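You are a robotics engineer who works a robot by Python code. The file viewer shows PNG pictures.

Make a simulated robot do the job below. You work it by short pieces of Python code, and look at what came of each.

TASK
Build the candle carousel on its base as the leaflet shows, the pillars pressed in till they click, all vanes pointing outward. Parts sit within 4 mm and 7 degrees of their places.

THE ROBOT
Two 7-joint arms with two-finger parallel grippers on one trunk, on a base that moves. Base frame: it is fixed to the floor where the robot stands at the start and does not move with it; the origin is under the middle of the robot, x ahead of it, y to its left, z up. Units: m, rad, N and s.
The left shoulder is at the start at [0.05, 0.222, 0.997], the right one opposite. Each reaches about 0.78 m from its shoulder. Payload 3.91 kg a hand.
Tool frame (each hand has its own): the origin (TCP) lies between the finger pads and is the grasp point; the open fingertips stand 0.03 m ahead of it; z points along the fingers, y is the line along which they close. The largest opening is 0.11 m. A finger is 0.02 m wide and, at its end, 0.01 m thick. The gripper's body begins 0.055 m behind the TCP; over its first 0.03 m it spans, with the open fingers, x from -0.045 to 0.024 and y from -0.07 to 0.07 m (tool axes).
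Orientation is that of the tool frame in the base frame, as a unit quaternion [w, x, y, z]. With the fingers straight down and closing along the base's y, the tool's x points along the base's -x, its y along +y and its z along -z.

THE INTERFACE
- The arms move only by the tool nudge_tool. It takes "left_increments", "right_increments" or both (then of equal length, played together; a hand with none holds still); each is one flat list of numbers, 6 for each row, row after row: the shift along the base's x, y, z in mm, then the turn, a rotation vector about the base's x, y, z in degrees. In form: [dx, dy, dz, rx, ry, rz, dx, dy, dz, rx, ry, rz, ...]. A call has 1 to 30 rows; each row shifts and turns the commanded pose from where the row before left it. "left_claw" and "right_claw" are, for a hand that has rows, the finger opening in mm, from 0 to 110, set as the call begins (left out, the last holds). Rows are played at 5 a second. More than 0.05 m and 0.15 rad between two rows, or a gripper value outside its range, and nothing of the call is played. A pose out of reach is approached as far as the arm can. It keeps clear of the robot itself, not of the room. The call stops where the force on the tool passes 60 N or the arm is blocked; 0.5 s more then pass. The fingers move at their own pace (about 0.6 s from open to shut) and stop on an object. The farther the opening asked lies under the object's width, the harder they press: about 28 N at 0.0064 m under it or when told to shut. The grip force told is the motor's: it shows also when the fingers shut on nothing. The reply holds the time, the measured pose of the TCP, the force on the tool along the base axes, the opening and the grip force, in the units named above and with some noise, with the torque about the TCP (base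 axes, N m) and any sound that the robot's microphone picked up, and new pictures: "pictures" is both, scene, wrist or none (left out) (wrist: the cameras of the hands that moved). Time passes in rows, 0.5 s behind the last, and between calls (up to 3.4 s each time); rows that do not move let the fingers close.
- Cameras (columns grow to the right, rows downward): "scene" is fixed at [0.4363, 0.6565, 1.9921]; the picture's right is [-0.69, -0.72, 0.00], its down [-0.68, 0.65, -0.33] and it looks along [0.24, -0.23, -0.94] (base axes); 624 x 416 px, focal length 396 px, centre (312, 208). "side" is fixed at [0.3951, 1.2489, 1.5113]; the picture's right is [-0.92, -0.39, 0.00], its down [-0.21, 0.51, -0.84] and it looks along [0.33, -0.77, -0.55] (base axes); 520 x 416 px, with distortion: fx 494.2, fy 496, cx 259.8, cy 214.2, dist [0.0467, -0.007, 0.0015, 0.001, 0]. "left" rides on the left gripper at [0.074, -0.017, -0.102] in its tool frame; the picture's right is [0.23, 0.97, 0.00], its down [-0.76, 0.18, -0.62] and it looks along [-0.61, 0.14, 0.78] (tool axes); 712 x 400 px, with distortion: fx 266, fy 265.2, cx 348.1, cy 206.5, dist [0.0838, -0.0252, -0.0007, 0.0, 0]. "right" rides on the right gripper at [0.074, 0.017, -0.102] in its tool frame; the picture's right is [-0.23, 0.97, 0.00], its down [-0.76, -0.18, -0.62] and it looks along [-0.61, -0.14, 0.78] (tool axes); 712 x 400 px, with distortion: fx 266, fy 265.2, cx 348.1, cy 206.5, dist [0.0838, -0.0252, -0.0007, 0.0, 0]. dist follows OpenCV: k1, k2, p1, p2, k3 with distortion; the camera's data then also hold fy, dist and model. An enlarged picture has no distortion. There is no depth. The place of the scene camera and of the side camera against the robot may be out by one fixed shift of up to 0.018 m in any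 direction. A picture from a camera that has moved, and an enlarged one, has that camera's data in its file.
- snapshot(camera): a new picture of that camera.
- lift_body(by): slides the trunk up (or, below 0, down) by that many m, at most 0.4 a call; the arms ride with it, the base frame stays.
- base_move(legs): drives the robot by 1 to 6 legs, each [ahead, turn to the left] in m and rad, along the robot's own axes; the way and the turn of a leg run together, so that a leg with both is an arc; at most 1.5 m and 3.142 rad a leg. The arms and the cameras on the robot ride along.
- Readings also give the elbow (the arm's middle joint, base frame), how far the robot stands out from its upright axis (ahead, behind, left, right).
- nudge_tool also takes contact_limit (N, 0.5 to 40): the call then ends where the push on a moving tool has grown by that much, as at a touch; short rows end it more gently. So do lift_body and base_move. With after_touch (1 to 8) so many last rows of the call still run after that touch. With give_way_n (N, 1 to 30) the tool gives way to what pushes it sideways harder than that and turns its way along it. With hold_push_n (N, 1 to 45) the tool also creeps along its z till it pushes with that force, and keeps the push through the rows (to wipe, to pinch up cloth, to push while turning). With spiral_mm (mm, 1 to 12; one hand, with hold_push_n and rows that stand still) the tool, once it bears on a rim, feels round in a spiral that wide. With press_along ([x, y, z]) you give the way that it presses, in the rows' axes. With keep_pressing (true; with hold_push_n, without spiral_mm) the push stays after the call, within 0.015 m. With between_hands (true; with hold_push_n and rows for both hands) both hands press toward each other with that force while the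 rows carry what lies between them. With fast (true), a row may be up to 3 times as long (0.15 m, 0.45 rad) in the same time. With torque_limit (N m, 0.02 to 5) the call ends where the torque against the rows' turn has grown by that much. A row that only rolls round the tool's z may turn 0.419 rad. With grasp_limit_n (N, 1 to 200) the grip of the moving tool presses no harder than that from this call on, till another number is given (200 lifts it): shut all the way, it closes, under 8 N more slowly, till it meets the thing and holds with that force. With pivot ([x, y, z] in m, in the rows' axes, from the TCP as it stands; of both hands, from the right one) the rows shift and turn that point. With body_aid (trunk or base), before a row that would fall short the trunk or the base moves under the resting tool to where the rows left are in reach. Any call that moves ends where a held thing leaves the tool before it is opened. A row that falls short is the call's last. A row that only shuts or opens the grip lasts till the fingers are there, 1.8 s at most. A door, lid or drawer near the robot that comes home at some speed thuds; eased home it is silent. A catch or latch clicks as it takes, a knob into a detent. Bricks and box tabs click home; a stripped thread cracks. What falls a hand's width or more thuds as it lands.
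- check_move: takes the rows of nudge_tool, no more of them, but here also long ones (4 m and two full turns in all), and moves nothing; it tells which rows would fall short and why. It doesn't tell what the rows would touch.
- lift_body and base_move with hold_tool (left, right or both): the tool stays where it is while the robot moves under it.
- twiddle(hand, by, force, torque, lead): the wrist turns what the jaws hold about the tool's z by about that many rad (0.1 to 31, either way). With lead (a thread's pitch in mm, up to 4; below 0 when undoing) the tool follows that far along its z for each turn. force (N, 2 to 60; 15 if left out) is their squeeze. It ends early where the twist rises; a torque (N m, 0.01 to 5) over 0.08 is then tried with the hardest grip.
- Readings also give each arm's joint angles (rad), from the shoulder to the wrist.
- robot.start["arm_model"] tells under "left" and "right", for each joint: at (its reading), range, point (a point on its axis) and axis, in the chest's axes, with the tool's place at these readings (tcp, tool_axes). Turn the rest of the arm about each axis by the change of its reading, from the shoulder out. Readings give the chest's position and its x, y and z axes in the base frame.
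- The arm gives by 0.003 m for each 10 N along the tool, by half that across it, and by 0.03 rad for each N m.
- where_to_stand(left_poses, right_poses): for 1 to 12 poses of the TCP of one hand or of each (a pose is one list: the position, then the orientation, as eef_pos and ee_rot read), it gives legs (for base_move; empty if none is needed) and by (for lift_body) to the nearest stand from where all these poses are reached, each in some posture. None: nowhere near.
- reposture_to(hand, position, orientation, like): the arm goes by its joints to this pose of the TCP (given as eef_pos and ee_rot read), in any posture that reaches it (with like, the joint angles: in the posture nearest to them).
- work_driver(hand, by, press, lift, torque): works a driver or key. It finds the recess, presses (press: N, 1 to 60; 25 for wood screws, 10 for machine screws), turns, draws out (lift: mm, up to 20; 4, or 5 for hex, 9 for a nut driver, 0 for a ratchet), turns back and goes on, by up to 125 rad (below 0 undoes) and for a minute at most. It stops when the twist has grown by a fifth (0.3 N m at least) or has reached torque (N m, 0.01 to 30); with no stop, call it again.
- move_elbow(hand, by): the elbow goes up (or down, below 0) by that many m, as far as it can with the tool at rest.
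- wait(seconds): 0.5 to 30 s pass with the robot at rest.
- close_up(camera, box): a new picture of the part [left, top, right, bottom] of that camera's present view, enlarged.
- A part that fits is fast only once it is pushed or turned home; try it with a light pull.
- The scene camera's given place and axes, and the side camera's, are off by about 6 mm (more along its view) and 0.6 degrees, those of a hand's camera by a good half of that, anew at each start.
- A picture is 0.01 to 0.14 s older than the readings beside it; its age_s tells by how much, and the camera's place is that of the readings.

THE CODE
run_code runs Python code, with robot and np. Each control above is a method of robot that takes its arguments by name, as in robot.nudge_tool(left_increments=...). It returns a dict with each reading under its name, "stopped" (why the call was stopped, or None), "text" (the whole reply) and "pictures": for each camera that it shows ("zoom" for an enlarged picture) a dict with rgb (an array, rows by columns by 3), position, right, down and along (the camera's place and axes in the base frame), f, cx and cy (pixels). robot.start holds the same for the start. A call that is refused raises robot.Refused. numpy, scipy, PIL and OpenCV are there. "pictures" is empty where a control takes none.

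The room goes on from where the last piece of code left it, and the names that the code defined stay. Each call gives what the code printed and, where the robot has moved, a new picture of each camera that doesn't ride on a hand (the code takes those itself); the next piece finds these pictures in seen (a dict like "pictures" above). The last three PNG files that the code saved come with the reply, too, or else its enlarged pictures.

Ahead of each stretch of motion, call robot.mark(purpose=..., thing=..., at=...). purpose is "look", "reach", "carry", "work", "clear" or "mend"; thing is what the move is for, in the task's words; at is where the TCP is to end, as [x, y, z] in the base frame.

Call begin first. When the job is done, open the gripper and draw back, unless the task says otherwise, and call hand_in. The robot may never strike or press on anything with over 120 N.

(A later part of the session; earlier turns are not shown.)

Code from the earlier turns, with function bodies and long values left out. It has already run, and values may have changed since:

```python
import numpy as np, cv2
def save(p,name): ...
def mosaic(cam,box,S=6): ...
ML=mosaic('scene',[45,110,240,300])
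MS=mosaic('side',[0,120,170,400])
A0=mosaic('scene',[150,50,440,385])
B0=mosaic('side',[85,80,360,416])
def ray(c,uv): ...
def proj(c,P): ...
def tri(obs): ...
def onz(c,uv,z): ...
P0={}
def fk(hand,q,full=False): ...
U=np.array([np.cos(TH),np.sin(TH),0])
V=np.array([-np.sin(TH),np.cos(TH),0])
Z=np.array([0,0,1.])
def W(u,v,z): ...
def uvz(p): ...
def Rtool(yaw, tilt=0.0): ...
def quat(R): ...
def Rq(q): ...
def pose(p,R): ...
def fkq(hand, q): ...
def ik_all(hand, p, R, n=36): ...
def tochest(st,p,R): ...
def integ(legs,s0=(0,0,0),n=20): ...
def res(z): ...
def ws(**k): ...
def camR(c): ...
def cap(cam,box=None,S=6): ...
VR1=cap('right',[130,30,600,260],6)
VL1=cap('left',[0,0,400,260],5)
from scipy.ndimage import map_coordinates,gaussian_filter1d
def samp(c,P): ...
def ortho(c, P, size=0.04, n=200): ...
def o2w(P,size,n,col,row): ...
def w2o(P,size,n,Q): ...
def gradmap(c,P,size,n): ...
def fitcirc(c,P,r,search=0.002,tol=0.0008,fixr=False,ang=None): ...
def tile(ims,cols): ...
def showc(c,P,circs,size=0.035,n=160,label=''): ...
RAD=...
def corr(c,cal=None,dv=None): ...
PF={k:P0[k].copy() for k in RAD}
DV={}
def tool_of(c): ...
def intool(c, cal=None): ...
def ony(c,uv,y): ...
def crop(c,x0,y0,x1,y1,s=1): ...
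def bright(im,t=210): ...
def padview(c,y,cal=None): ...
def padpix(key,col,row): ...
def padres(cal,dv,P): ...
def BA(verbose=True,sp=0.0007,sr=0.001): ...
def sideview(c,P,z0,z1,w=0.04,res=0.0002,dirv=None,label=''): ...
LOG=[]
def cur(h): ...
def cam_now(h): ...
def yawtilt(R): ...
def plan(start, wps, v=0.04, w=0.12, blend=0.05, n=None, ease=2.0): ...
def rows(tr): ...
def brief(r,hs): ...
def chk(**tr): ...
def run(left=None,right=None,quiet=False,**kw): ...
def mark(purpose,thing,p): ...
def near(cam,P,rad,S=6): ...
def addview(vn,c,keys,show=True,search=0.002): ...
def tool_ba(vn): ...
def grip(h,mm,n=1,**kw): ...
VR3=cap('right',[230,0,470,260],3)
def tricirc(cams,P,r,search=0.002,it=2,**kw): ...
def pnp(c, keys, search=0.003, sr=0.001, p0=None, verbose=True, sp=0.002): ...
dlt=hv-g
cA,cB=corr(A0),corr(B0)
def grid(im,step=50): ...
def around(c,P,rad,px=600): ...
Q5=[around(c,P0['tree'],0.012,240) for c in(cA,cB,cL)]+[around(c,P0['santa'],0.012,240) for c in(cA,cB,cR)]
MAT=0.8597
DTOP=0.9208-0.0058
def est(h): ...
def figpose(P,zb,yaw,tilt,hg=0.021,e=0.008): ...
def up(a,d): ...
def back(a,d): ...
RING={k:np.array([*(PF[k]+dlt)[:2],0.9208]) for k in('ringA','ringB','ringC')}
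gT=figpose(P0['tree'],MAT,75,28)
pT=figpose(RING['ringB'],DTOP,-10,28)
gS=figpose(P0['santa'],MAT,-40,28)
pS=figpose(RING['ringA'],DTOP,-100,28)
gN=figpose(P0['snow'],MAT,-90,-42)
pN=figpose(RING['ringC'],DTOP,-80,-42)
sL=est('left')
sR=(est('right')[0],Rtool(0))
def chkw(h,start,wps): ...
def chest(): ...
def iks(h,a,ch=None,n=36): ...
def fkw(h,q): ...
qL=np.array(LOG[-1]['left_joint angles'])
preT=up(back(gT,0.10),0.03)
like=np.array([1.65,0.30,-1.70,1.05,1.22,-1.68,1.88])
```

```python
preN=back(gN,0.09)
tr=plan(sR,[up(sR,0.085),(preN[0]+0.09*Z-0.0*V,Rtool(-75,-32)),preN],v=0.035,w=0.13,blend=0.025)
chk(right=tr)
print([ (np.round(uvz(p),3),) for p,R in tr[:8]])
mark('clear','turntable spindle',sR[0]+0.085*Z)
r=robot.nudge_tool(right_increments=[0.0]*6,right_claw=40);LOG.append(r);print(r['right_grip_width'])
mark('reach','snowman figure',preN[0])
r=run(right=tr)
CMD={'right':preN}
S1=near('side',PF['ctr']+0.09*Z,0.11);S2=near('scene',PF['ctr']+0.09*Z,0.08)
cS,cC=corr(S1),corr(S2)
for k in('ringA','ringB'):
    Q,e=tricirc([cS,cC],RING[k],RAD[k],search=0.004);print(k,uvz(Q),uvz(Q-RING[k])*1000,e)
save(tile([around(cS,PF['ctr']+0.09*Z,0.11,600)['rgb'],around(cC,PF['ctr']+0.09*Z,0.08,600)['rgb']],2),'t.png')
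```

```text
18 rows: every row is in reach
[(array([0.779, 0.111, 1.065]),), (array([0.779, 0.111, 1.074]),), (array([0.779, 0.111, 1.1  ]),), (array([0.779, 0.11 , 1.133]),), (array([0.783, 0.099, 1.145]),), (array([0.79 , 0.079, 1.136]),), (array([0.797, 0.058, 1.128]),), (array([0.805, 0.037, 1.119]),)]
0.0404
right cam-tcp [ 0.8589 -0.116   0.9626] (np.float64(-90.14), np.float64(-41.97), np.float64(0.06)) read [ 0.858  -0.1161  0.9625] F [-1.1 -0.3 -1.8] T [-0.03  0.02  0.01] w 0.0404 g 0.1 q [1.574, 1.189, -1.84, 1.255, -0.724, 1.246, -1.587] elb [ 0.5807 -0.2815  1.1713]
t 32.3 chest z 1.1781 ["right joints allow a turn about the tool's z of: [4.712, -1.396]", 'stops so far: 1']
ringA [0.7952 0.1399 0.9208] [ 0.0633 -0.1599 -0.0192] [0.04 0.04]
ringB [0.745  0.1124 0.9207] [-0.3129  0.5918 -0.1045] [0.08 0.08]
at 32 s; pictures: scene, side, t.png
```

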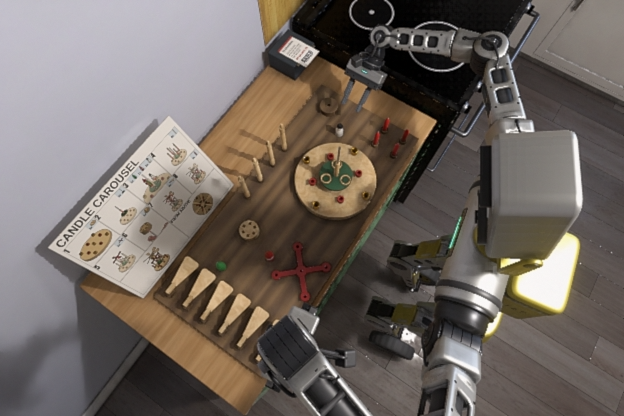

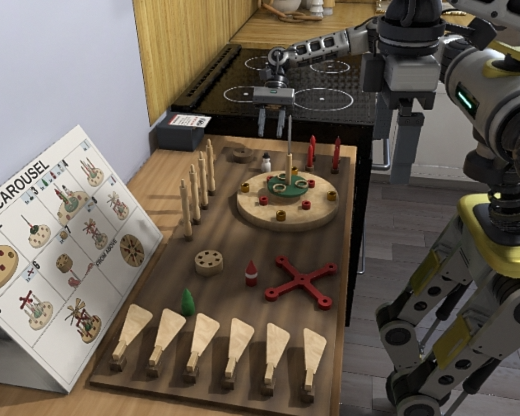

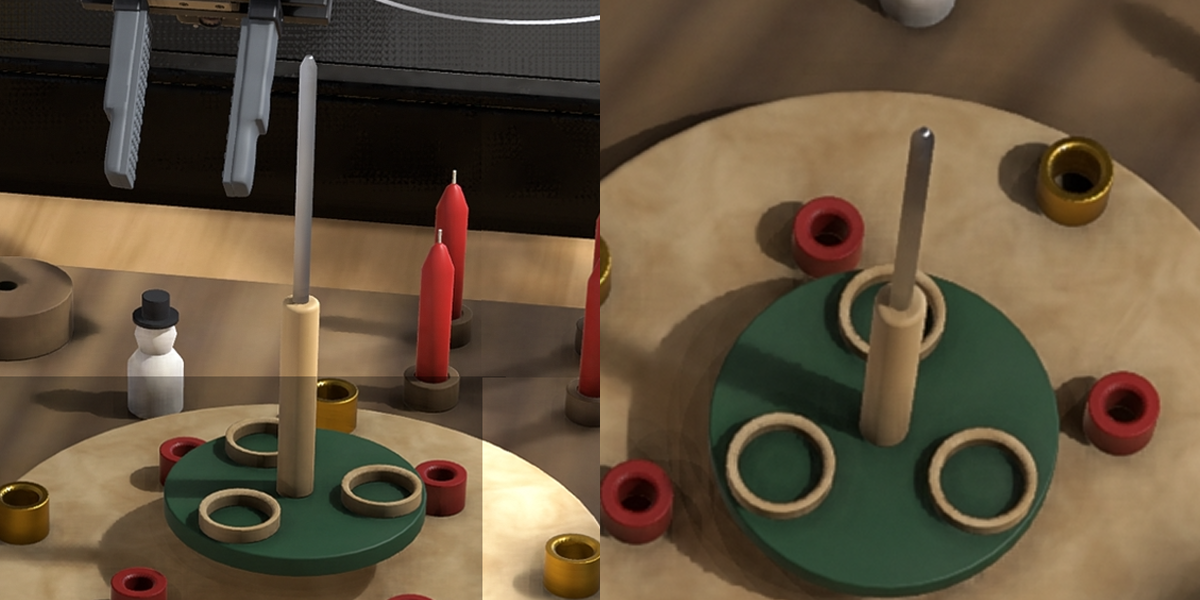

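```python
VR5=cap('right',[100,0,712,270],3)
hiT=(W(0.86,0.47,1.11),Rtool(70,22))
c_=[(np.abs(q-like).sum(),q) for q,e,m in iks('left',hiT,n=72) if q[5]<0];like2=min(c_,key=lambda a:a[0])[1];print(like2)
print(min(fkw('left',qL+(like2-qL)*t)[0][2] for t in np.linspace(0,1,21)))
mark('reach','tree figure',hiT[0])
r=robot.reposture_to(hand='left',position=[float(x) for x in hiT[0]],orientation=quat(hiT[1]),like=[float(x) for x in like2]);brief(r,['left','right'])
VL2=cap('left',[0,0,712,270],3)
save(np.vstack([cv2.resize(x['rgb'],(1200,int(1200*x['rgb'].shape[0]/x['rgb'].shape[1])),interpolation=cv2.INTER_AREA) for x in(VR5,VL2)]),'t.png')
```

```text
[ 1.8335  0.442  -1.6488  1.2121  1.4034 -1.7793  1.7805]
1.0301979233426
left cam-tcp [0.8596 0.4711 1.1091] (np.float64(70.0), np.float64(21.96), np.float64(-0.17)) read [0.8595 0.4698 1.1106] F [-1.4  0.1  0.3] T [-0.02 -0.01  0.  ] w 0.1099 g 0.1 q [1.826, 0.445, -1.623, 1.216, 1.388, -1.796, 1.78] elb [0.5936 0.5547 1.2431]
right cam-tcp [ 0.8579 -0.1153  0.964 ] (np.float64(-90.1), np.float64(-41.89), np.float64(0.07)) read [ 0.8574 -0.1156  0.9638] F [-0.5 -0.4 -0.3] T [ 0.01 -0.01 -0.01] w 0.0404 g 0.1 q [1.628, 1.185, -1.901, 1.258, -0.702, 1.243, -1.592] elb [ 0.5796 -0.2799  1.175 ]
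t 36.5 chest z 1.1746 ['stops so far: 1']
at 36 s; pictures: scene, side, t.png
```

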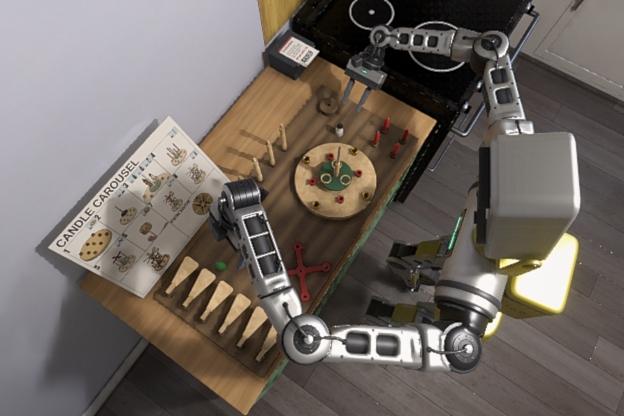

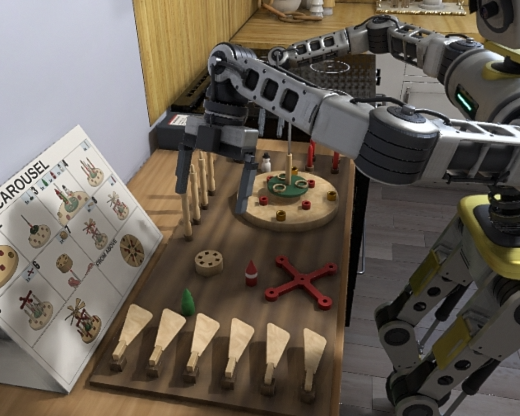

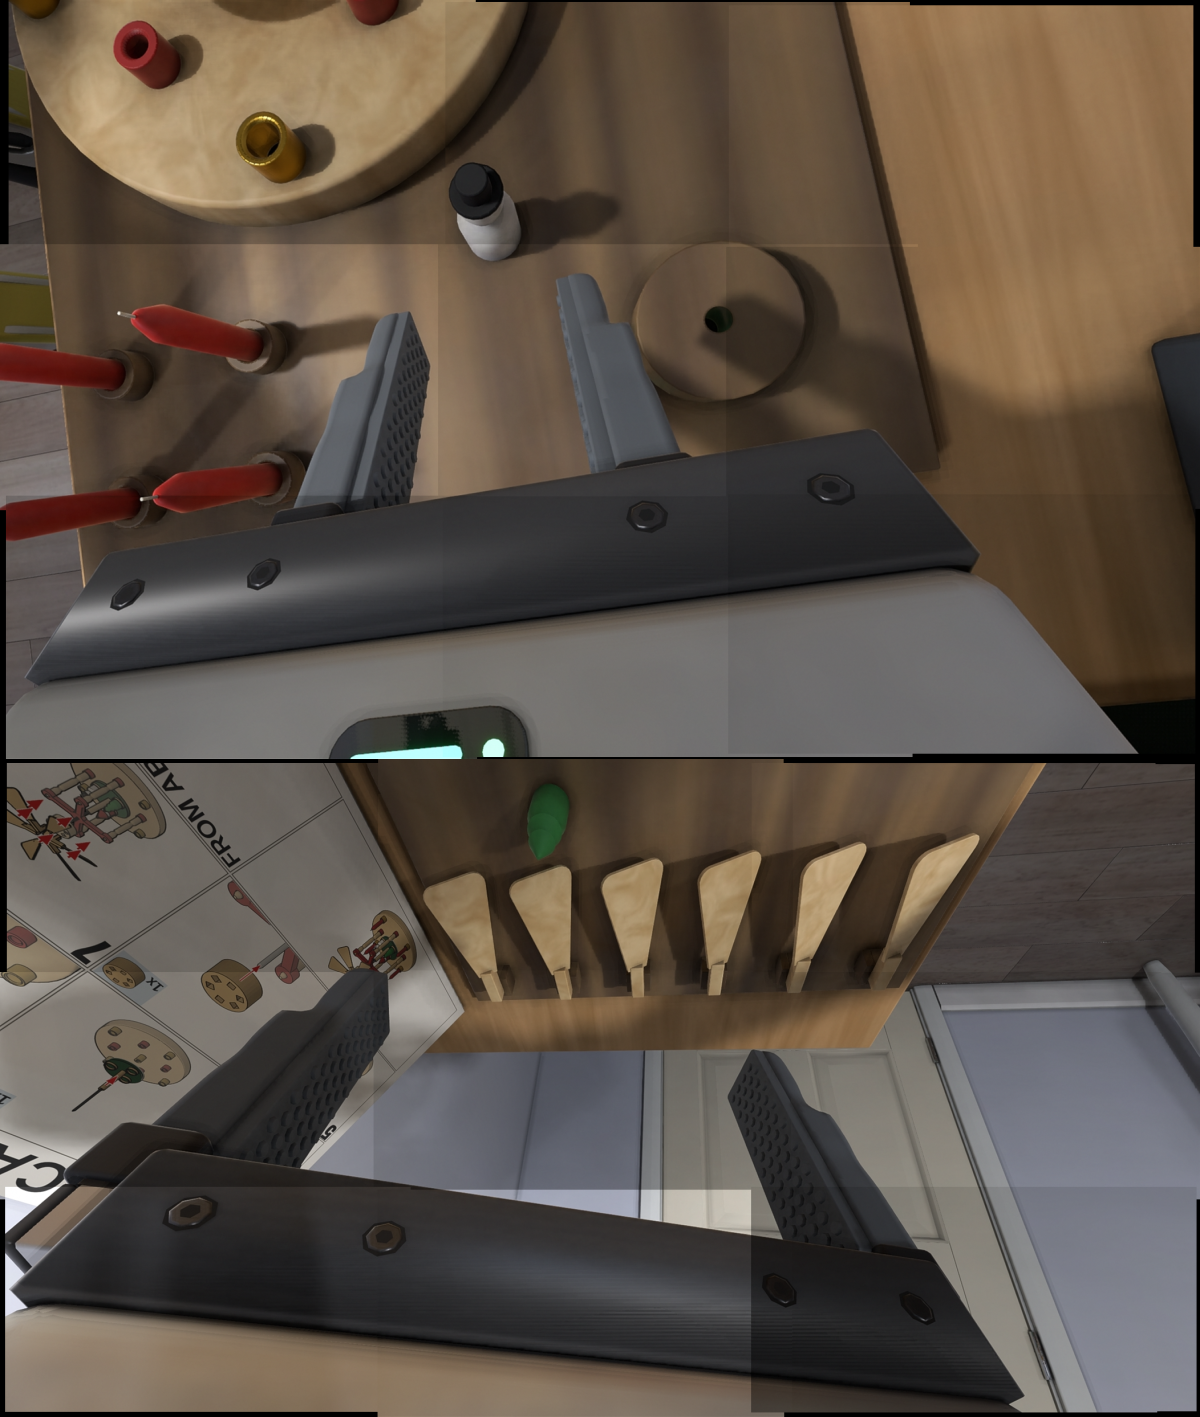

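```python
PF['snow']=P0['snow'].copy();RAD['snow']=0.0058
ims=addview('R5',VR5,['g1','r2','snow'],search=0.004)+addview('A0',A0,['snow'])+addview('B0',B0,['snow'])
addview('R3',VR3,['ringA','ringB','ringC'],search=0.003)
BA(sp=0.0009,sr=0.001)
print(uvz(PF['snow']),uvz(tool_ba('R5')[0]),uvz(preN[0]))
cA,cB=corr(A0),corr(B0);cL=corr(VL1,None,DV['L1']);cR=corr(VR1,None,DV['R1']);cL2=corr(VL2)
def overlay(c,pts,col=(0,255,255)):
    im=c['rgb'].copy()
    for uv in np.atleast_2d(proj(c,pts)): cv2.circle(im,(int(round(uv[0])),int(round(uv[1]))),1,col,-1)
    return im
def circ(P,r,z=None,n=24):
    t=np.linspace(0,2*np.pi,n,endpoint=False);Q=np.array(P,float)
    if z is not None:Q[2]=z
    return Q+r*np.outer(np.cos(t),U)+r*np.outer(np.sin(t),V)
o=[]
for k,cs in(('tree',(cA,cB,cL,cL2)),('santa',(cA,cB,cR))):
    for c in cs:
        q=around(c,P0[k]-0.028*Z,0.04,240);q['rgb']=bright(q['rgb']);o.append(overlay(q,np.vstack([P0[k][None],circ(P0[k],0.012,MAT),circ(P0[k],0.012,MAT+0.021)])))
save(np.vstack([tile(o,7),tile(ims+[ims[0]*0]*9,14)]),'t.png')
```

```text
g1 [0.37 0.6 ] 10.59 | r2 [ 0.86 -0.07] 10.31 | snow [0.11 1.19] 5.68 | 
snow [-0.08  0.  ] 5.82 | 
snow [ 0.09 -0.05] 5.94 | 
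ringA [-0.91  1.04] 15.18 | ringB [-0.86  1.14] 15.23 | ringC [-0.95  1.13] 15.15 | 
A0 21 rms mm 0.10 max p1 0.25 
B0 20 rms mm 0.07 max p1 0.18 
R1 15 rms mm 0.09 max g3 0.30 [-0.   0.1  0.1  0.8  0.3 -0.7]
L1 8 rms mm 0.10 max x0 0.24 [-0.3 -0.4 -0.2 -0.7  0.2  0.3]
R2 5 rms mm 0.04 max p1 0.08 [-0.1  1.1 -0.6  0.3 -0.   0.4]
R5 3 rms mm 0.04 max g1 0.06 [-0.2 -0.6  0.5  0.1  0.4 -0.1]
R3 3 rms mm 0.01 max ringB 0.02 [ 0.6 -0.2  0.1 -0.1 -0.2  0.1]
extra 2.0
scene [-7.6  4.4 -4.   3.4  2.1  7. ] +- [2.4 2.1 1.5 1.7 2.  1.2]
side [ -3.9  -0.9 -12.5  -5.7   1.7   4.5] +- [1.6 1.4 1.7 1.  1.2 1.1]
left [ 4.6 -1.4  5.   3.7 -1.2  2.5] +- [0.2 0.3 0.8 1.9 1.5 1. ]
right [ 0.6 -0.2 -5.1  0.1 -0.1  4.3] +- [0.2 0.3 0.9 1.4 1.4 1.1]
ctr [0.7782 0.112  0.9046] [0.5989 0.5346 1.0711] pad [19.4037  0.5865  4.1884]
[ 0.8578 -0.0394  0.9146] [ 0.8585 -0.1166  0.9631] [ 0.8582 -0.1152  0.9639]
at 36 s; pictures: t.png
```

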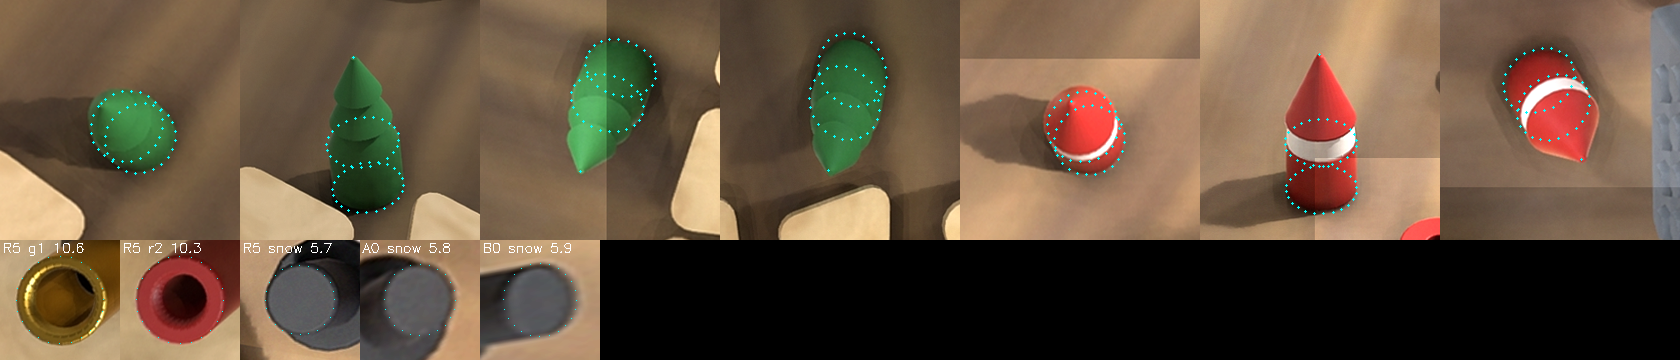

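```python
sL=(hiT[0]+W(-0.0002,0.0003,-0.0003),hiT[1])
tr=plan(sL,[back(gT,0.08),gT],v=0.03,w=0.12,blend=0.03,ease=2.5)
chk(left=tr)
mark('reach','tree figure',gT[0])
r=run(left=tr,left_claw=40);CMD['left']=gT
def handview(h,P=None,S=3,box=(235,0,465,260),vn=None):
    return cap(h,list(box),S)
VL3=handview('left')
def at_pose(c,a):
    # calibrated hand camera, had the tool been at pose a
    d=intool(c);d=dict(d);d['position']=a[0]+a[1]@d['position']
    for k in('right','down','along'):d[k]=a[1]@d[k]
    return d
q=at_pose(VL3,(gT[0],tool_of(VL3)[1]))
im=overlay(q,np.vstack([P0['tree'][None],circ(P0['tree'],0.012,MAT),circ(P0['tree'],0.012,MAT+0.021)]))
save(im[100:800,:720],'t.png')
```

```text
10 rows: every row is in reach
left cam-tcp [0.9057 0.5084 0.8998] (np.float64(75.0), np.float64(28.0), np.float64(-0.05)) read [0.9067 0.5074 0.8992] F [ 0.6  1.1 -0.2] T [ 0.02  0.01 -0.03] w 0.0402 g 0.0 q [1.452, 0.297, -1.761, 0.862, 1.143, -1.424, 1.82] elb [0.6173 0.5161 1.1348]
t 38.9 chest z 1.1751 ["left joints allow a turn about the tool's z of: [4.712, -1.222]", 'stops so far: 1']
at 39 s; pictures: scene, side, t.png
```

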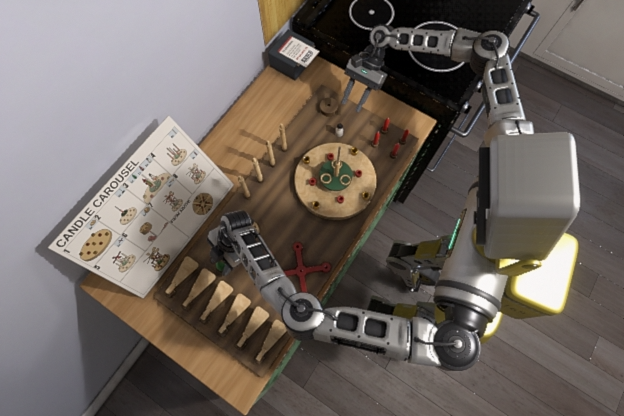

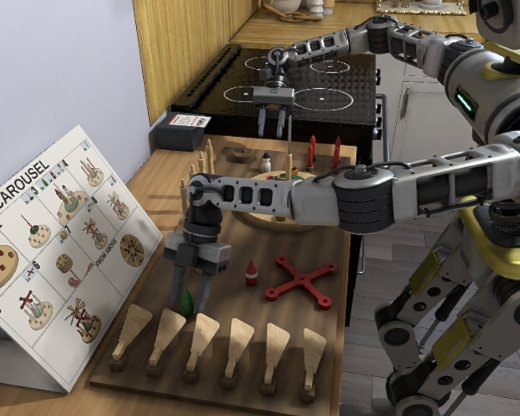

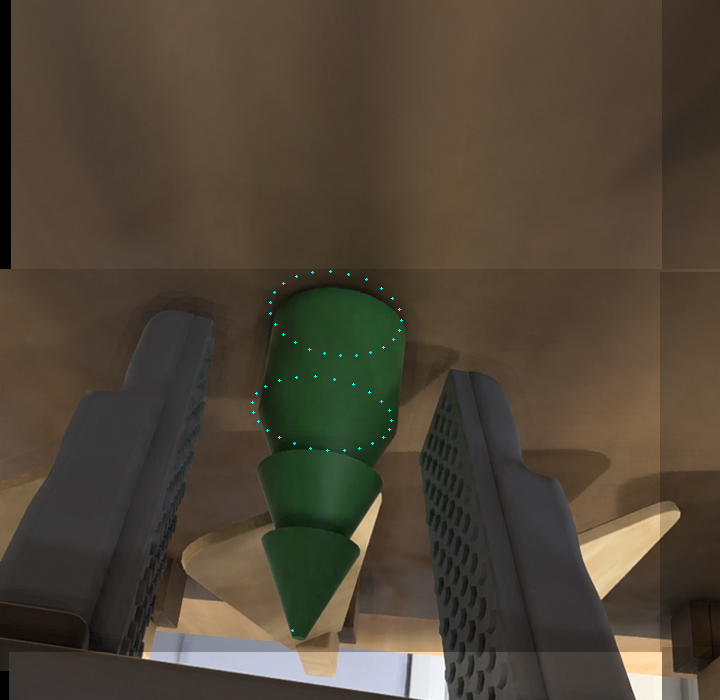

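```python
r=grip('left',14)
for k,uv_ in(('ringA',(0.7952,0.1399)),('ringB',(0.7450,0.1124))): RING[k]=W(uv_[0]-0.0002,uv_[1]+0.0004,0.9208)
def ringset():
    d=RING['ringA']-RING['ringB'];m=(RING['ringA']+RING['ringB'])/2;n=np.cross(d,Z);n/=np.linalg.norm(n)
    RING['ringC']=m+n*0.033*1.5
ringset();print(uvz(RING['ringC']))
pT=figpose(RING['ringB'],DTOP,-5,28);hT=up(pT,0.022)
mid=(W(0.80,0.36,1.0),Rtool(35,28))
tr=plan(gT,[up(gT,0.085),mid,(hT[0]+0.03*Z-0.015*U+0.02*V,hT[1]),hT],v=0.035,w=0.12,blend=0.04,ease=2.5)
chk(left=tr)
assert 0.02<r['left_grip_width']<0.026
mark('carry','tree figure',hT[0])
r=run(left=tr);CMD['left']=hT
def looks(h,P,rad=0.05):
    global S1,S2,cS,cC,VH
    S1=near('side',P,rad);S2=near('scene',P,rad);cS,cC=corr(S1),corr(S2)
    if h: VH=cap(h,[120,0,590,260],3)
looks('left',RING['ringB']+0.03*Z)
q=at_pose(VH,(hT[0],tool_of(VH)[1]))
Pq=RING['ringB']+0.03*Z
pts=np.vstack([(RING['ringB']+(DTOP+0.022+0.058-0.9208)*Z)[None],circ(RING['ringB'],0.012,DTOP+0.022),circ(RING['ringB'],0.0153),circ(RING['ringA'],0.0153),circ(RING['ringC'],0.0153)])
o=[]
for c in(cS,cC,q):
    a_=around(c,Pq,0.06,600);a_['rgb']=bright(a_['rgb']);o.append(overlay(a_,pts))
save(tile(o,3),'t.png')
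```

```text
left cam-tcp [0.9058 0.5085 0.8998] (np.float64(75.0), np.float64(28.01), np.float64(-0.03)) read [0.9068 0.5075 0.8992] F [ 0.4 -0.1 -0.1] T [-0.02  0.    0.  ] w 0.0228 g 24.5 q [1.452, 0.297, -1.761, 0.86, 1.143, -1.424, 1.82] elb [0.6173 0.5161 1.1348]
t 39.4 chest z 1.175 ["left joints allow a turn about the tool's z of: [4.712, -1.222]", 'stops so far: 1']
[0.7937 0.0831 0.9208]
19 rows: every row is in reach
left cam-tcp [0.735  0.114  0.9787] (np.float64(-4.81), np.float64(28.06), np.float64(-0.07)) read [0.7347 0.1148 0.979 ] F [-0.2  0.  -0.8] T [-0.01  0.02 -0.01] w 0.0228 g 24.7 q [1.621, -0.08, -1.717, 1.703, 1.105, -1.421, 1.618] elb [0.6385 0.406  1.1924]
t 43.7 chest z 1.1789 ["left joints allow a turn about the tool's z of: [4.712, -2.269]", 'stops so far: 1']
at 44 s; pictures: scene, side, t.png
```

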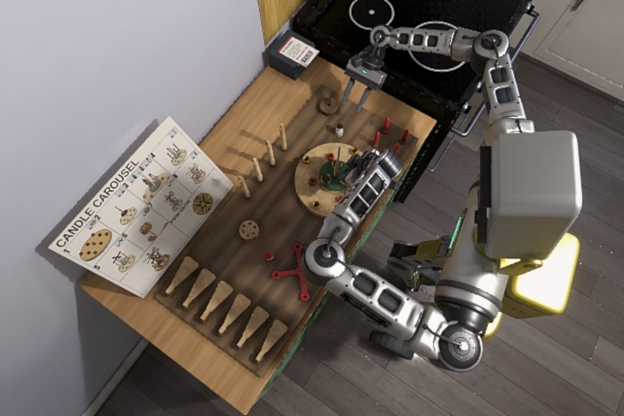

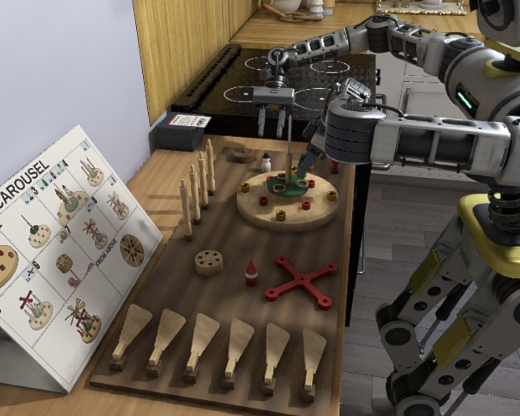

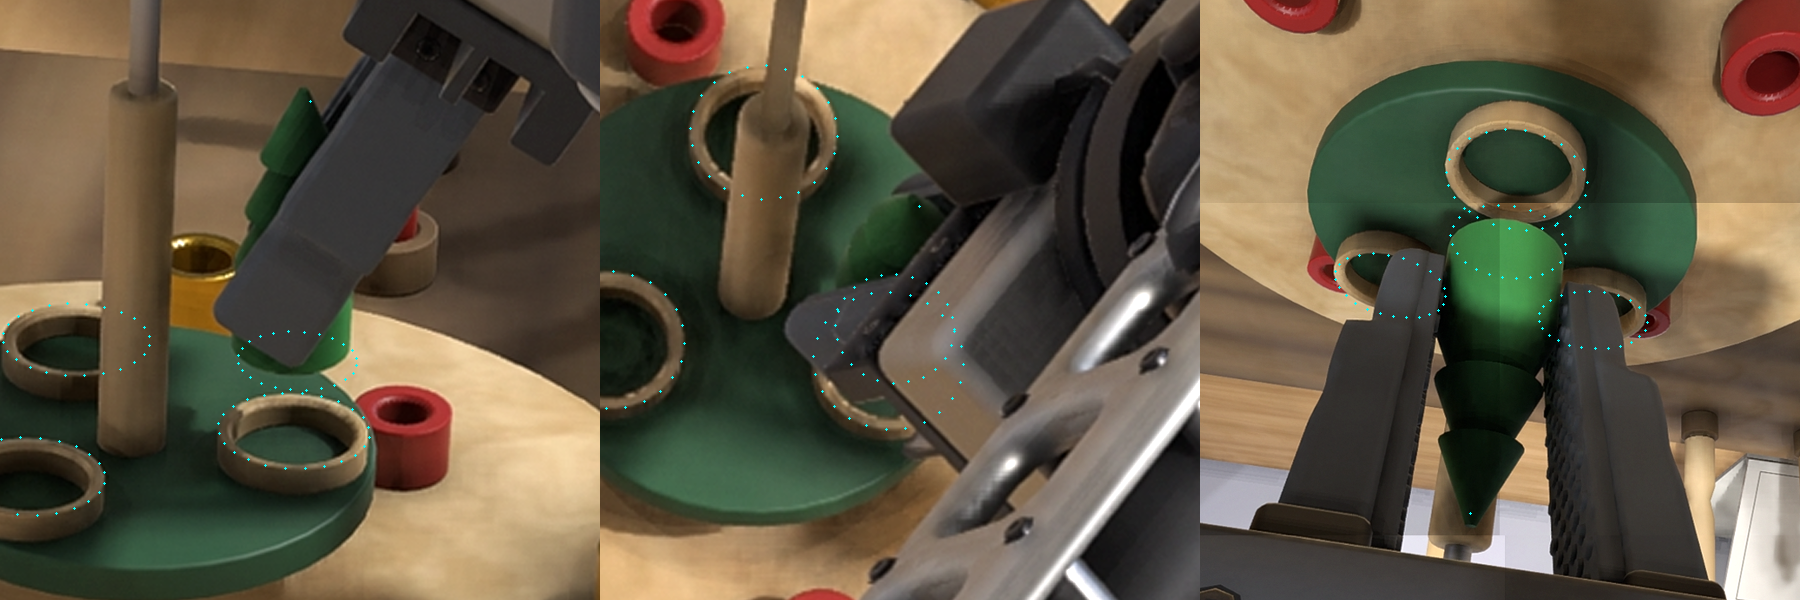

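```python
def descend(h,s,dxy,d1,d2,lim=2.5,n1=3,step=0.002,**kw):
    # side correction during the first part, then straight down
    a=(s[0]+dxy-min(d1,0.006)*Z,s[1]);b=(s[0]+dxy-d1*Z,s[1]);c=(s[0]+dxy-d2*Z,s[1])
    tr=[s,a]
    if d1>0.006: tr+=plan(a,[b],n=max(1,int(np.ceil((d1-0.006)/0.005))),ease=0.5)[1:]
    tr+=plan(b,[c],n=max(1,int(np.ceil((d2-d1)/step))),ease=0.5)[1:]
    r=run(**{h:tr},contact_limit=lim,**kw)
    p=est(h)[0];CMD[h]=(np.array([c[0][0],c[0][1],p[2] if r['stopped'] else c[0][2]]),s[1]);return r
mark('carry','tree figure',pT[0])
r=descend('left',hT,-0.0011*U,0.019,0.029,lim=2)
print(uvz(CMD['left'][0]),uvz(pT[0]))
looks('left',RING['ringB']+0.02*Z)
q=at_pose(VH,(CMD['left'][0],tool_of(VH)[1]));Pq=RING['ringB']+0.02*Z
pts=np.vstack([(RING['ringB']+(DTOP+0.058-0.9208)*Z)[None],circ(RING['ringB'],0.0153),circ(RING['ringA'],0.0153),circ(RING['ringC'],0.0153)])
def triview(cs,Pq,rad,pts,px=600):
    o=[]
    for c in cs:
        a_=around(c,Pq,rad,px);a_['rgb']=bright(a_['rgb']);o.append(overlay(a_,pts) if pts is not None else a_['rgb'])
    save(tile(o,len(o)),'t.png')
triview((cS,q),Pq,0.06,pts)
```

```text
left cam-tcp [0.7341 0.1129 0.954 ] (np.float64(-4.79), np.float64(28.0), np.float64(0.07)) read [0.734  0.1129 0.9529] F [ 0.1 -0.7  0.8] T [ 0.    0.   -0.03] w 0.0228 g 23.7 q [1.573, -0.089, -1.761, 1.695, 1.051, -1.395, 1.641] elb [0.6413 0.4063 1.1763]
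t 46.1 chest z 1.1789 ["left joints allow a turn about the tool's z of: [4.712, -2.269]", 'stops so far: 1', "stopped in row 9 (left hand): the force on the tool changed by as much as was asked; the commanded pose now lies on the row's line, as far along as the tool got"]
[0.7334 0.1137 0.9535] [0.7345 0.1137 0.9554]
at 46 s; pictures: scene, side, t.png
```

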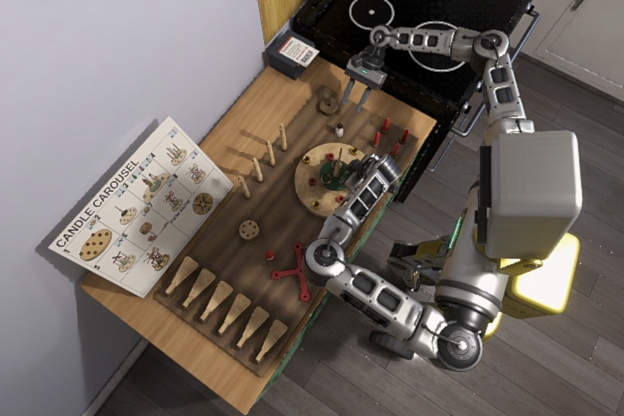

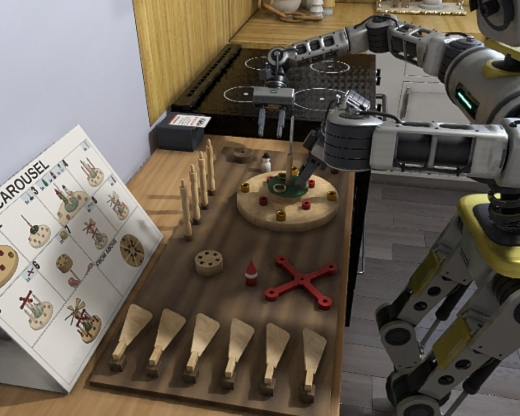

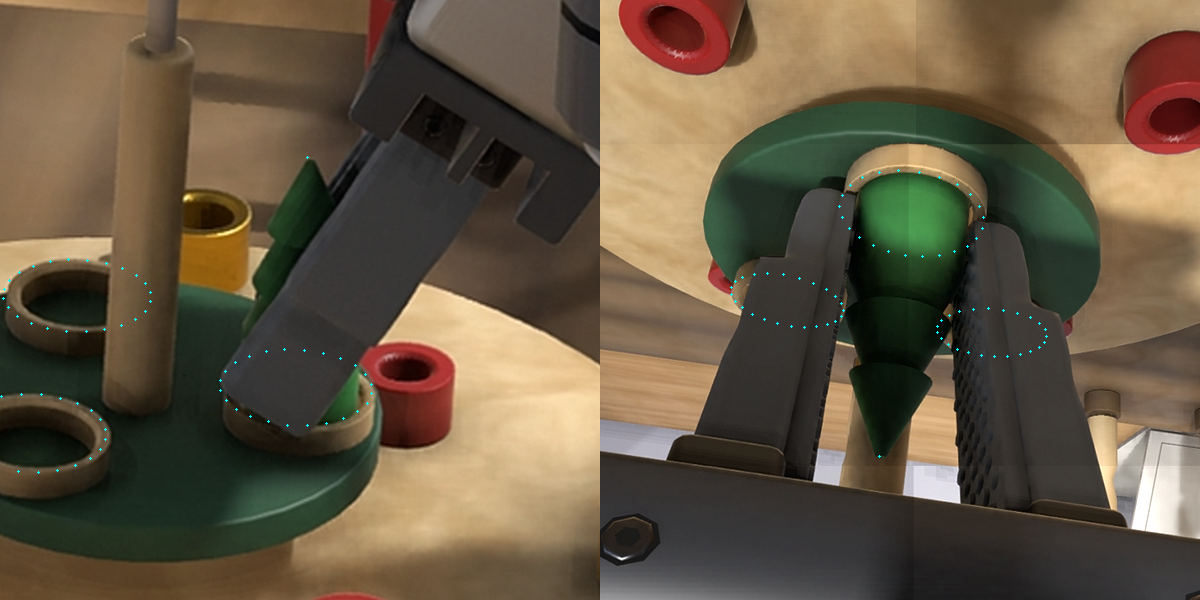

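```python
def release(h,mm,thing,at):
    mark('clear',thing,at);r=robot.nudge_tool(**{h+'_increments':[0.0]*6,h+'_claw':mm});LOG.append(r);print('opened',r[h+'_grip_width'],r['stopped']);return r
MAT=0.861
s=CMD['left'];gS=figpose(P0['santa']+W(-0.0012,0.0004,0),MAT,-40,28)
b=(s[0]+0.045*Z-0.045*U,s[1])
tr=plan(s,[b,(W(0.72,0.30,1.02),Rtool(-22,28)),back(gS,0.08),gS],v=0.035,w=0.12,blend=0.035,ease=2.5)
chk(left=tr)
release('left',38,'tree figure',b[0])
mark('reach','red gnome figure',gS[0])
r=run(left=tr);CMD['left']=gS
VH=handview('left');q=at_pose(VH,(gS[0],tool_of(VH)[1]))
Ps=P0['santa']
looks(None,PF['ctr']+0.03*Z,0.06)
o=[overlay(around(q,Ps-0.03*Z,0.05,500),np.vstack([Ps[None],circ(Ps,0.012,MAT)]))]
pts=np.vstack([circ(RING['ringB'],0.0153),circ(RING['ringA'],0.0153),circ(RING['ringC'],0.0153)])
for c in(cS,cC): o.append(overlay(around(c,PF['ctr']+0.03*Z,0.06,500),pts))
save(tile(o,3),'t.png')
```

```text
17 rows: every row is in reach
opened 0.0376 None
left cam-tcp [0.8016 0.4254 0.9019] (np.float64(-39.75), np.float64(28.05), np.float64(-0.06)) read [0.8    0.4248 0.9022] F [-0.7  0.1  0.2] T [-0.01 -0.01  0.  ] w 0.0376 g 0.0 q [1.429, 0.881, -1.747, 1.726, 1.419, -0.815, 0.033] elb [0.5078 0.6473 1.1457]
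t 50.4 chest z 1.1792 ["left joints allow a turn about the tool's z of: [2.967, -2.967]", 'stops so far: 1']
at 50 s; pictures: scene, side, t.png
```

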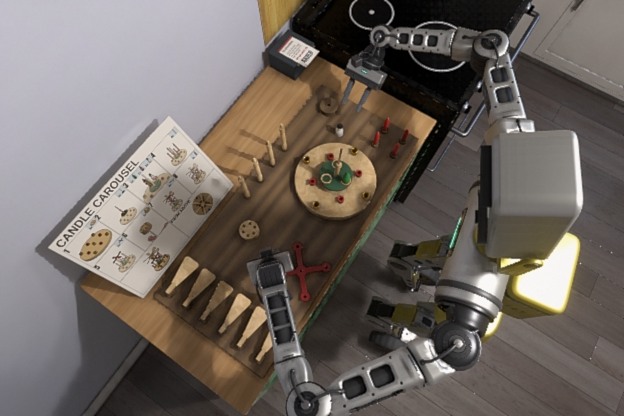

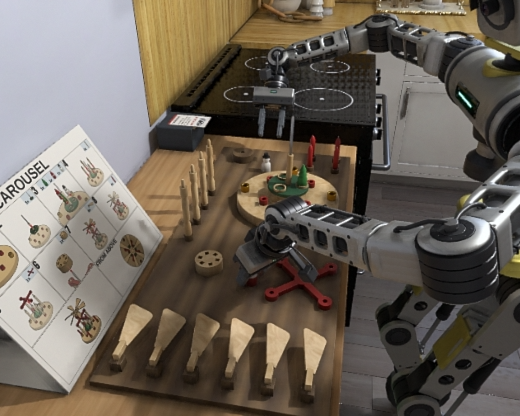

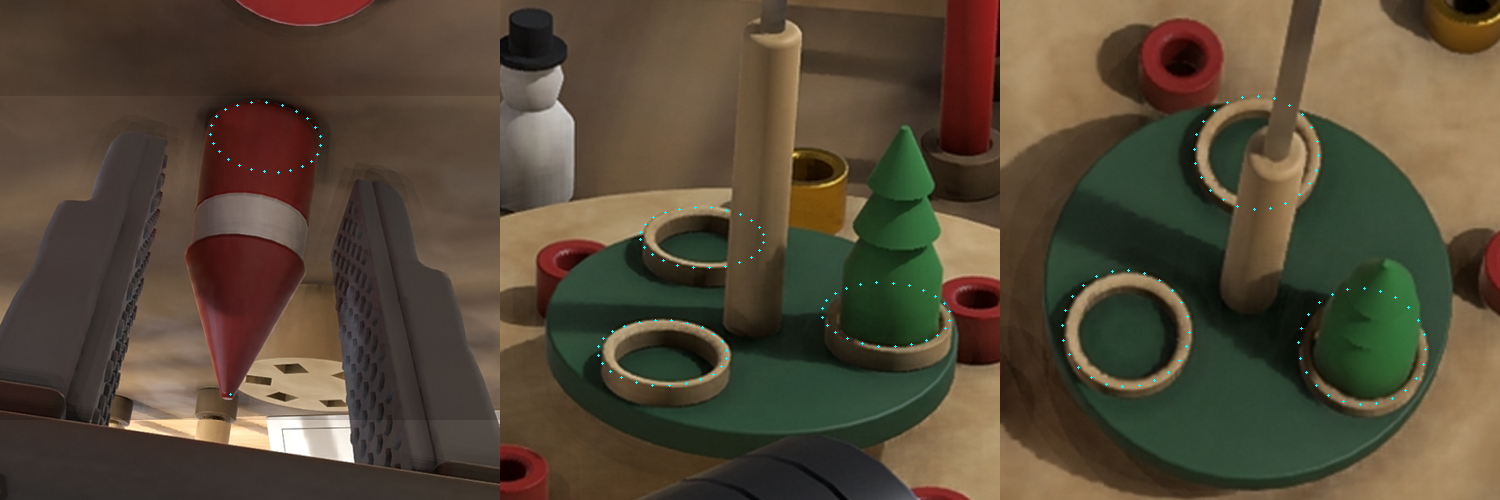

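```python
RING['ringA'],e=tricirc([cS,cC],RING['ringA'],0.0153);print(uvz(RING['ringA']),e)
def cyledges(c,P,ax,r,s0,s1,search=0.003,nb=3):
    # silhouette edges of a cylinder through P along ax between s0 and s1; returns per band (point on axis plane, half width)
    d=P+ax*(s0+s1)/2-c['position'];d=d-ax*(d@ax);D=np.linalg.norm(d);e=np.cross(d/D,ax)
    res=0.00005;xs=np.arange(-r-search-0.001,r+search+0.001,res);out=[]
    for b in range(nb):
        ss=np.linspace(s0+(s1-s0)*b/nb,s0+(s1-s0)*(b+1)/nb,25)
        im=samp(c,P[None,None]+xs[None,:,None]*e+ss[:,None,None]*ax).astype(float)
        g=np.linalg.norm(np.median(gaussian_filter1d(np.sqrt(im+4),3,axis=1,order=1),axis=0),axis=-1)
        k=int(round(2*r/res));best=(-1,0,0)
        gs=np.sqrt(g)
        for dk in range(-14,15):
            sc=gs[:-(k+dk)]+gs[k+dk:];sc=sc*(np.abs(xs[:-(k+dk)]+r)<search);i=sc.argmax()
            if sc[i]>best[0]:best=(sc[i],i,i+k+dk)
        xl,xr=xs[best[1]],xs[best[2]]
        out.append((P+ax*ss.mean()+e*(xl+xr)/2,(xr-xl)/2*D/np.hypot(D,r),(xl+xr)/2,D,e))
    return out
r=grip('left',14)
VHs=handview('left');eS=est('left');pS0=(0.73*eS[0]+0.27*gS[0],eS[1]);q=at_pose(VHs,pS0)
for o_ in cyledges(q,np.array([Ps[0],Ps[1],MAT]),Z,0.012,0.002,0.014,nb=2): print('off',round(o_[2]*1000,2),'r',round(o_[1]*1000,2),o_[3])
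print(uvz(pS0[0]-gS[0])*1000)
pS=figpose(RING['ringA'],DTOP,-100,28);hS=up(pS,0.020)
tr=plan(gS,[up(gS,0.085),(hS[0]+0.03*Z+0.03*V,hS[1]),hS],v=0.035,w=0.12,blend=0.035,ease=2.5)
chk(left=tr)
assert 0.02<r['left_grip_width']<0.026
mark('carry','red gnome figure',hS[0])
r=run(left=tr);CMD['left']=hS
looks('left',RING['ringA']+0.03*Z)
PF['rA']=RING['ringA'];RAD['rA']=0.0153
eH=est('left');q2=at_pose(VH,(0.73*eH[0]+0.27*hS[0],eH[1]))
pts=np.vstack([(RING['ringA']+(DTOP+0.020+0.0575-0.9208)*Z)[None],circ(RING['ringA'],0.012,DTOP+0.020),circ(RING['ringA'],0.0153),circ(PF['r3'],0.0102),circ(PF['r4'],0.0102),circ(PF['r1'],0.0102),circ(PF['r2'],0.0102)])
triview((cS,cC,q2),RING['ringA']+0.02*Z,0.075,pts)
```

```text
[0.794  0.1406 0.9214] [0.1 0.1]
left cam-tcp [0.8018 0.4244 0.903 ] (np.float64(-40.38), np.float64(28.13), np.float64(-0.1)) read [0.8018 0.4249 0.902 ] F [-0.1 -0.5  0.1] T [0.01 0.01 0.  ] w 0.0223 g 24.5 q [1.429, 0.881, -1.745, 1.724, 1.428, -0.817, 0.017] elb [0.5078 0.6473 1.1457]
t 51.0 chest z 1.1791 ["left joints allow a turn about the tool's z of: [2.967, -2.967]", 'stops so far: 1']
off -0.8 r 11.84 0.12077917727717524
off -0.5 r 12.04 0.12077917727717524
[ 1.8235 -0.192   0.4876]
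15 rows: every row is in reach
left cam-tcp [0.7988 0.1496 0.9757] (np.float64(-100.09), np.float64(28.22), np.float64(-0.0)) read [0.797  0.1507 0.9757] F [0.8 0.  0.4] T [-0.02 -0.03  0.01] w 0.0225 g 24.5 q [1.517, 0.12, -1.609, 1.248, 1.899, -1.168, -0.853] elb [0.6343 0.4678 1.1599]
t 54.5 chest z 1.1781 ["left joints allow a turn about the tool's z of: [2.094, -4.189]", 'stops so far: 1']
at 54 s; pictures: scene, side, t.png
```

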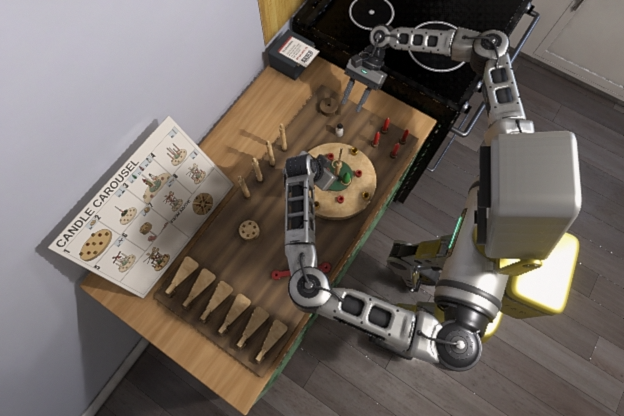

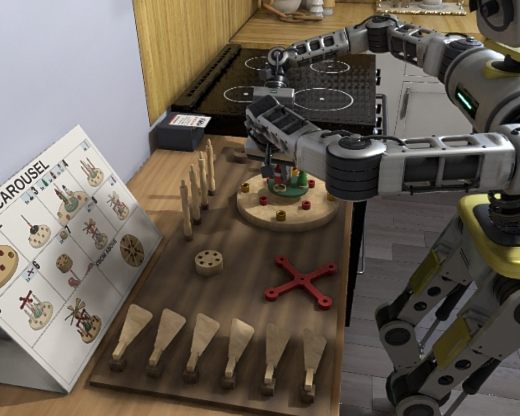

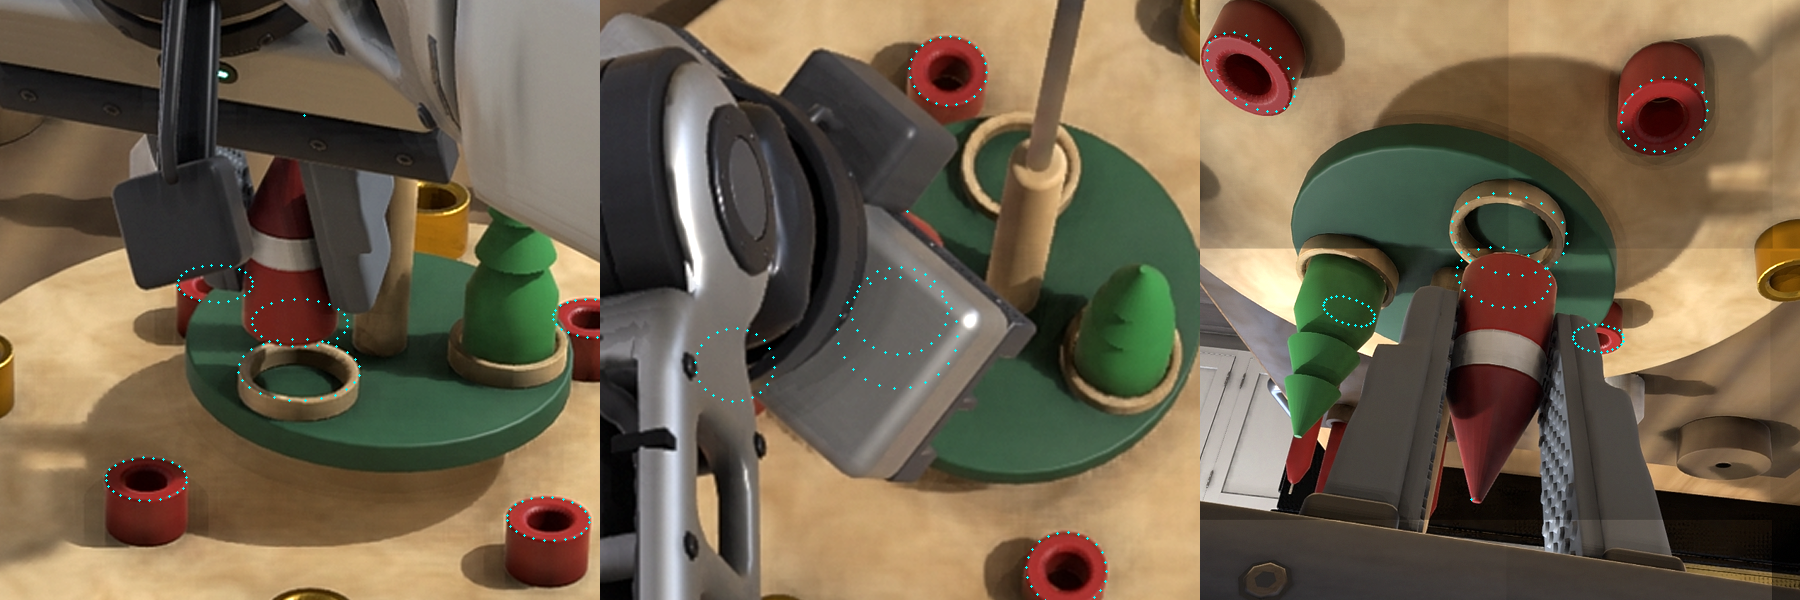

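```python
ims=addview('L4',VH,['r3','r4'],search=0.003)
cH,tH,_=pnp(VH,['r3','r4','rA'],p0=0.73*eH[0]+0.27*hS[0])
B=np.array([*RING['ringA'][:2],DTOP+0.020])
rowsA=[];rowsb=[]
for c,nm in((cS,'side'),(cH,'hand')):
    for o_ in cyledges(c,B+(0.002*U),Z,0.012,0.002,0.012,nb=2,search=0.002): print(nm,'off',round(o_[2]*1000,2),'r',round(o_[1]*1000,2),round(o_[3],4),np.round(uvz(o_[4]),2))
# in-hand place from the pick
inh=pS0[1].T@(np.array([Ps[0],Ps[1],MAT])-pS0[0]);print('in hand',inh,'-> now',uvz(tH[0]+tH[1]@inh-B)*1000)
a_=around(cH,B+0.02*Z,0.04,600);a_['rgb']=bright(a_['rgb'])
b_=around(at_pose(VHs,pS0),Ps-0.0375*Z,0.04,600);b_['rgb']=bright(b_['rgb'])
save(tile([grid(overlay(a_,np.vstack([(B+0.0575*Z)[None],circ(B,0.012),circ(RING['ringA'],0.0153)]))),grid(overlay(b_,np.vstack([Ps[None],circ(Ps,0.012,MAT)])))],2),'t.png')
```

```text
r3 [-0.33 -2.24] 10.37 | r4 [ 1.04 -1.95] 10.47 | 
pnp [ 0.7  0.2 -1.3  0.1 -0.6 -0.4] res mm [0.24 0.06 0.4 ] tcp [0.798  0.1505 0.9744] (np.float64(-100.11), np.float64(28.21), np.float64(0.03))
side off -0.3 r 11.65 1.0159 [-0.99 -0.14  0.  ]
side off -0.75 r 11.8 1.0159 [-0.99 -0.14  0.  ]
hand off -0.43 r 12.07 0.1209 [-1.    0.08  0.  ]
hand off -0.45 r 12.04 0.1209 [-1.    0.08  0.  ]
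in hand [ 0.0105 -0.0004  0.0408] -> now [ 1.8588  0.0288 -1.4647]
at 54 s; pictures: t.png
```

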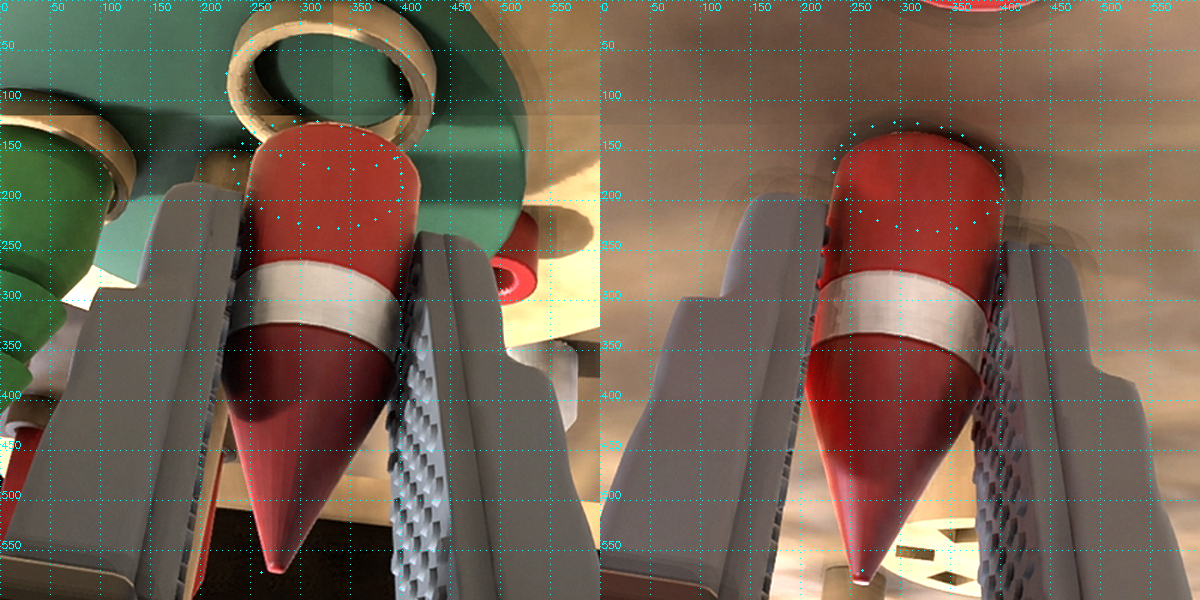

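```python
mark('carry','red gnome figure',pS[0])
r=descend('left',(tH[0],hS[1]),W(-0.00245,-0.0002,0),0.016,0.026,lim=2)
print(uvz(CMD['left'][0]),uvz(pS[0]))
looks('left',RING['ringA']+0.02*Z)
q=at_pose(VH,(CMD['left'][0],tool_of(VH)[1]))
pts=np.vstack([(RING['ringA']+(DTOP+0.058-0.9208)*Z)[None],circ(RING['ringA'],0.0153)])
triview((cS,q),RING['ringA']+0.02*Z,0.06,pts,450)
```

```text
left cam-tcp [0.795  0.1506 0.9554] (np.float64(-99.96), np.float64(28.24), np.float64(0.08)) read [0.7936 0.1507 0.9556] F [ 0.7 -0.1  0. ] T [-0.01  0.01  0.02] w 0.0225 g 23.9 q [1.478, 0.126, -1.621, 1.255, 1.869, -1.14, -0.859] elb [0.6331 0.4662 1.1494]
t 56.4 chest z 1.178 ["left joints allow a turn about the tool's z of: [2.094, -4.189]", 'stops so far: 1', "stopped in row 7 (left hand): the force on the tool changed by as much as was asked; the commanded pose now lies on the row's line, as far along as the tool got"]
[0.7956 0.1503 0.9555] [0.7958 0.1508 0.9554]
at 56 s; pictures: scene, side, t.png
```

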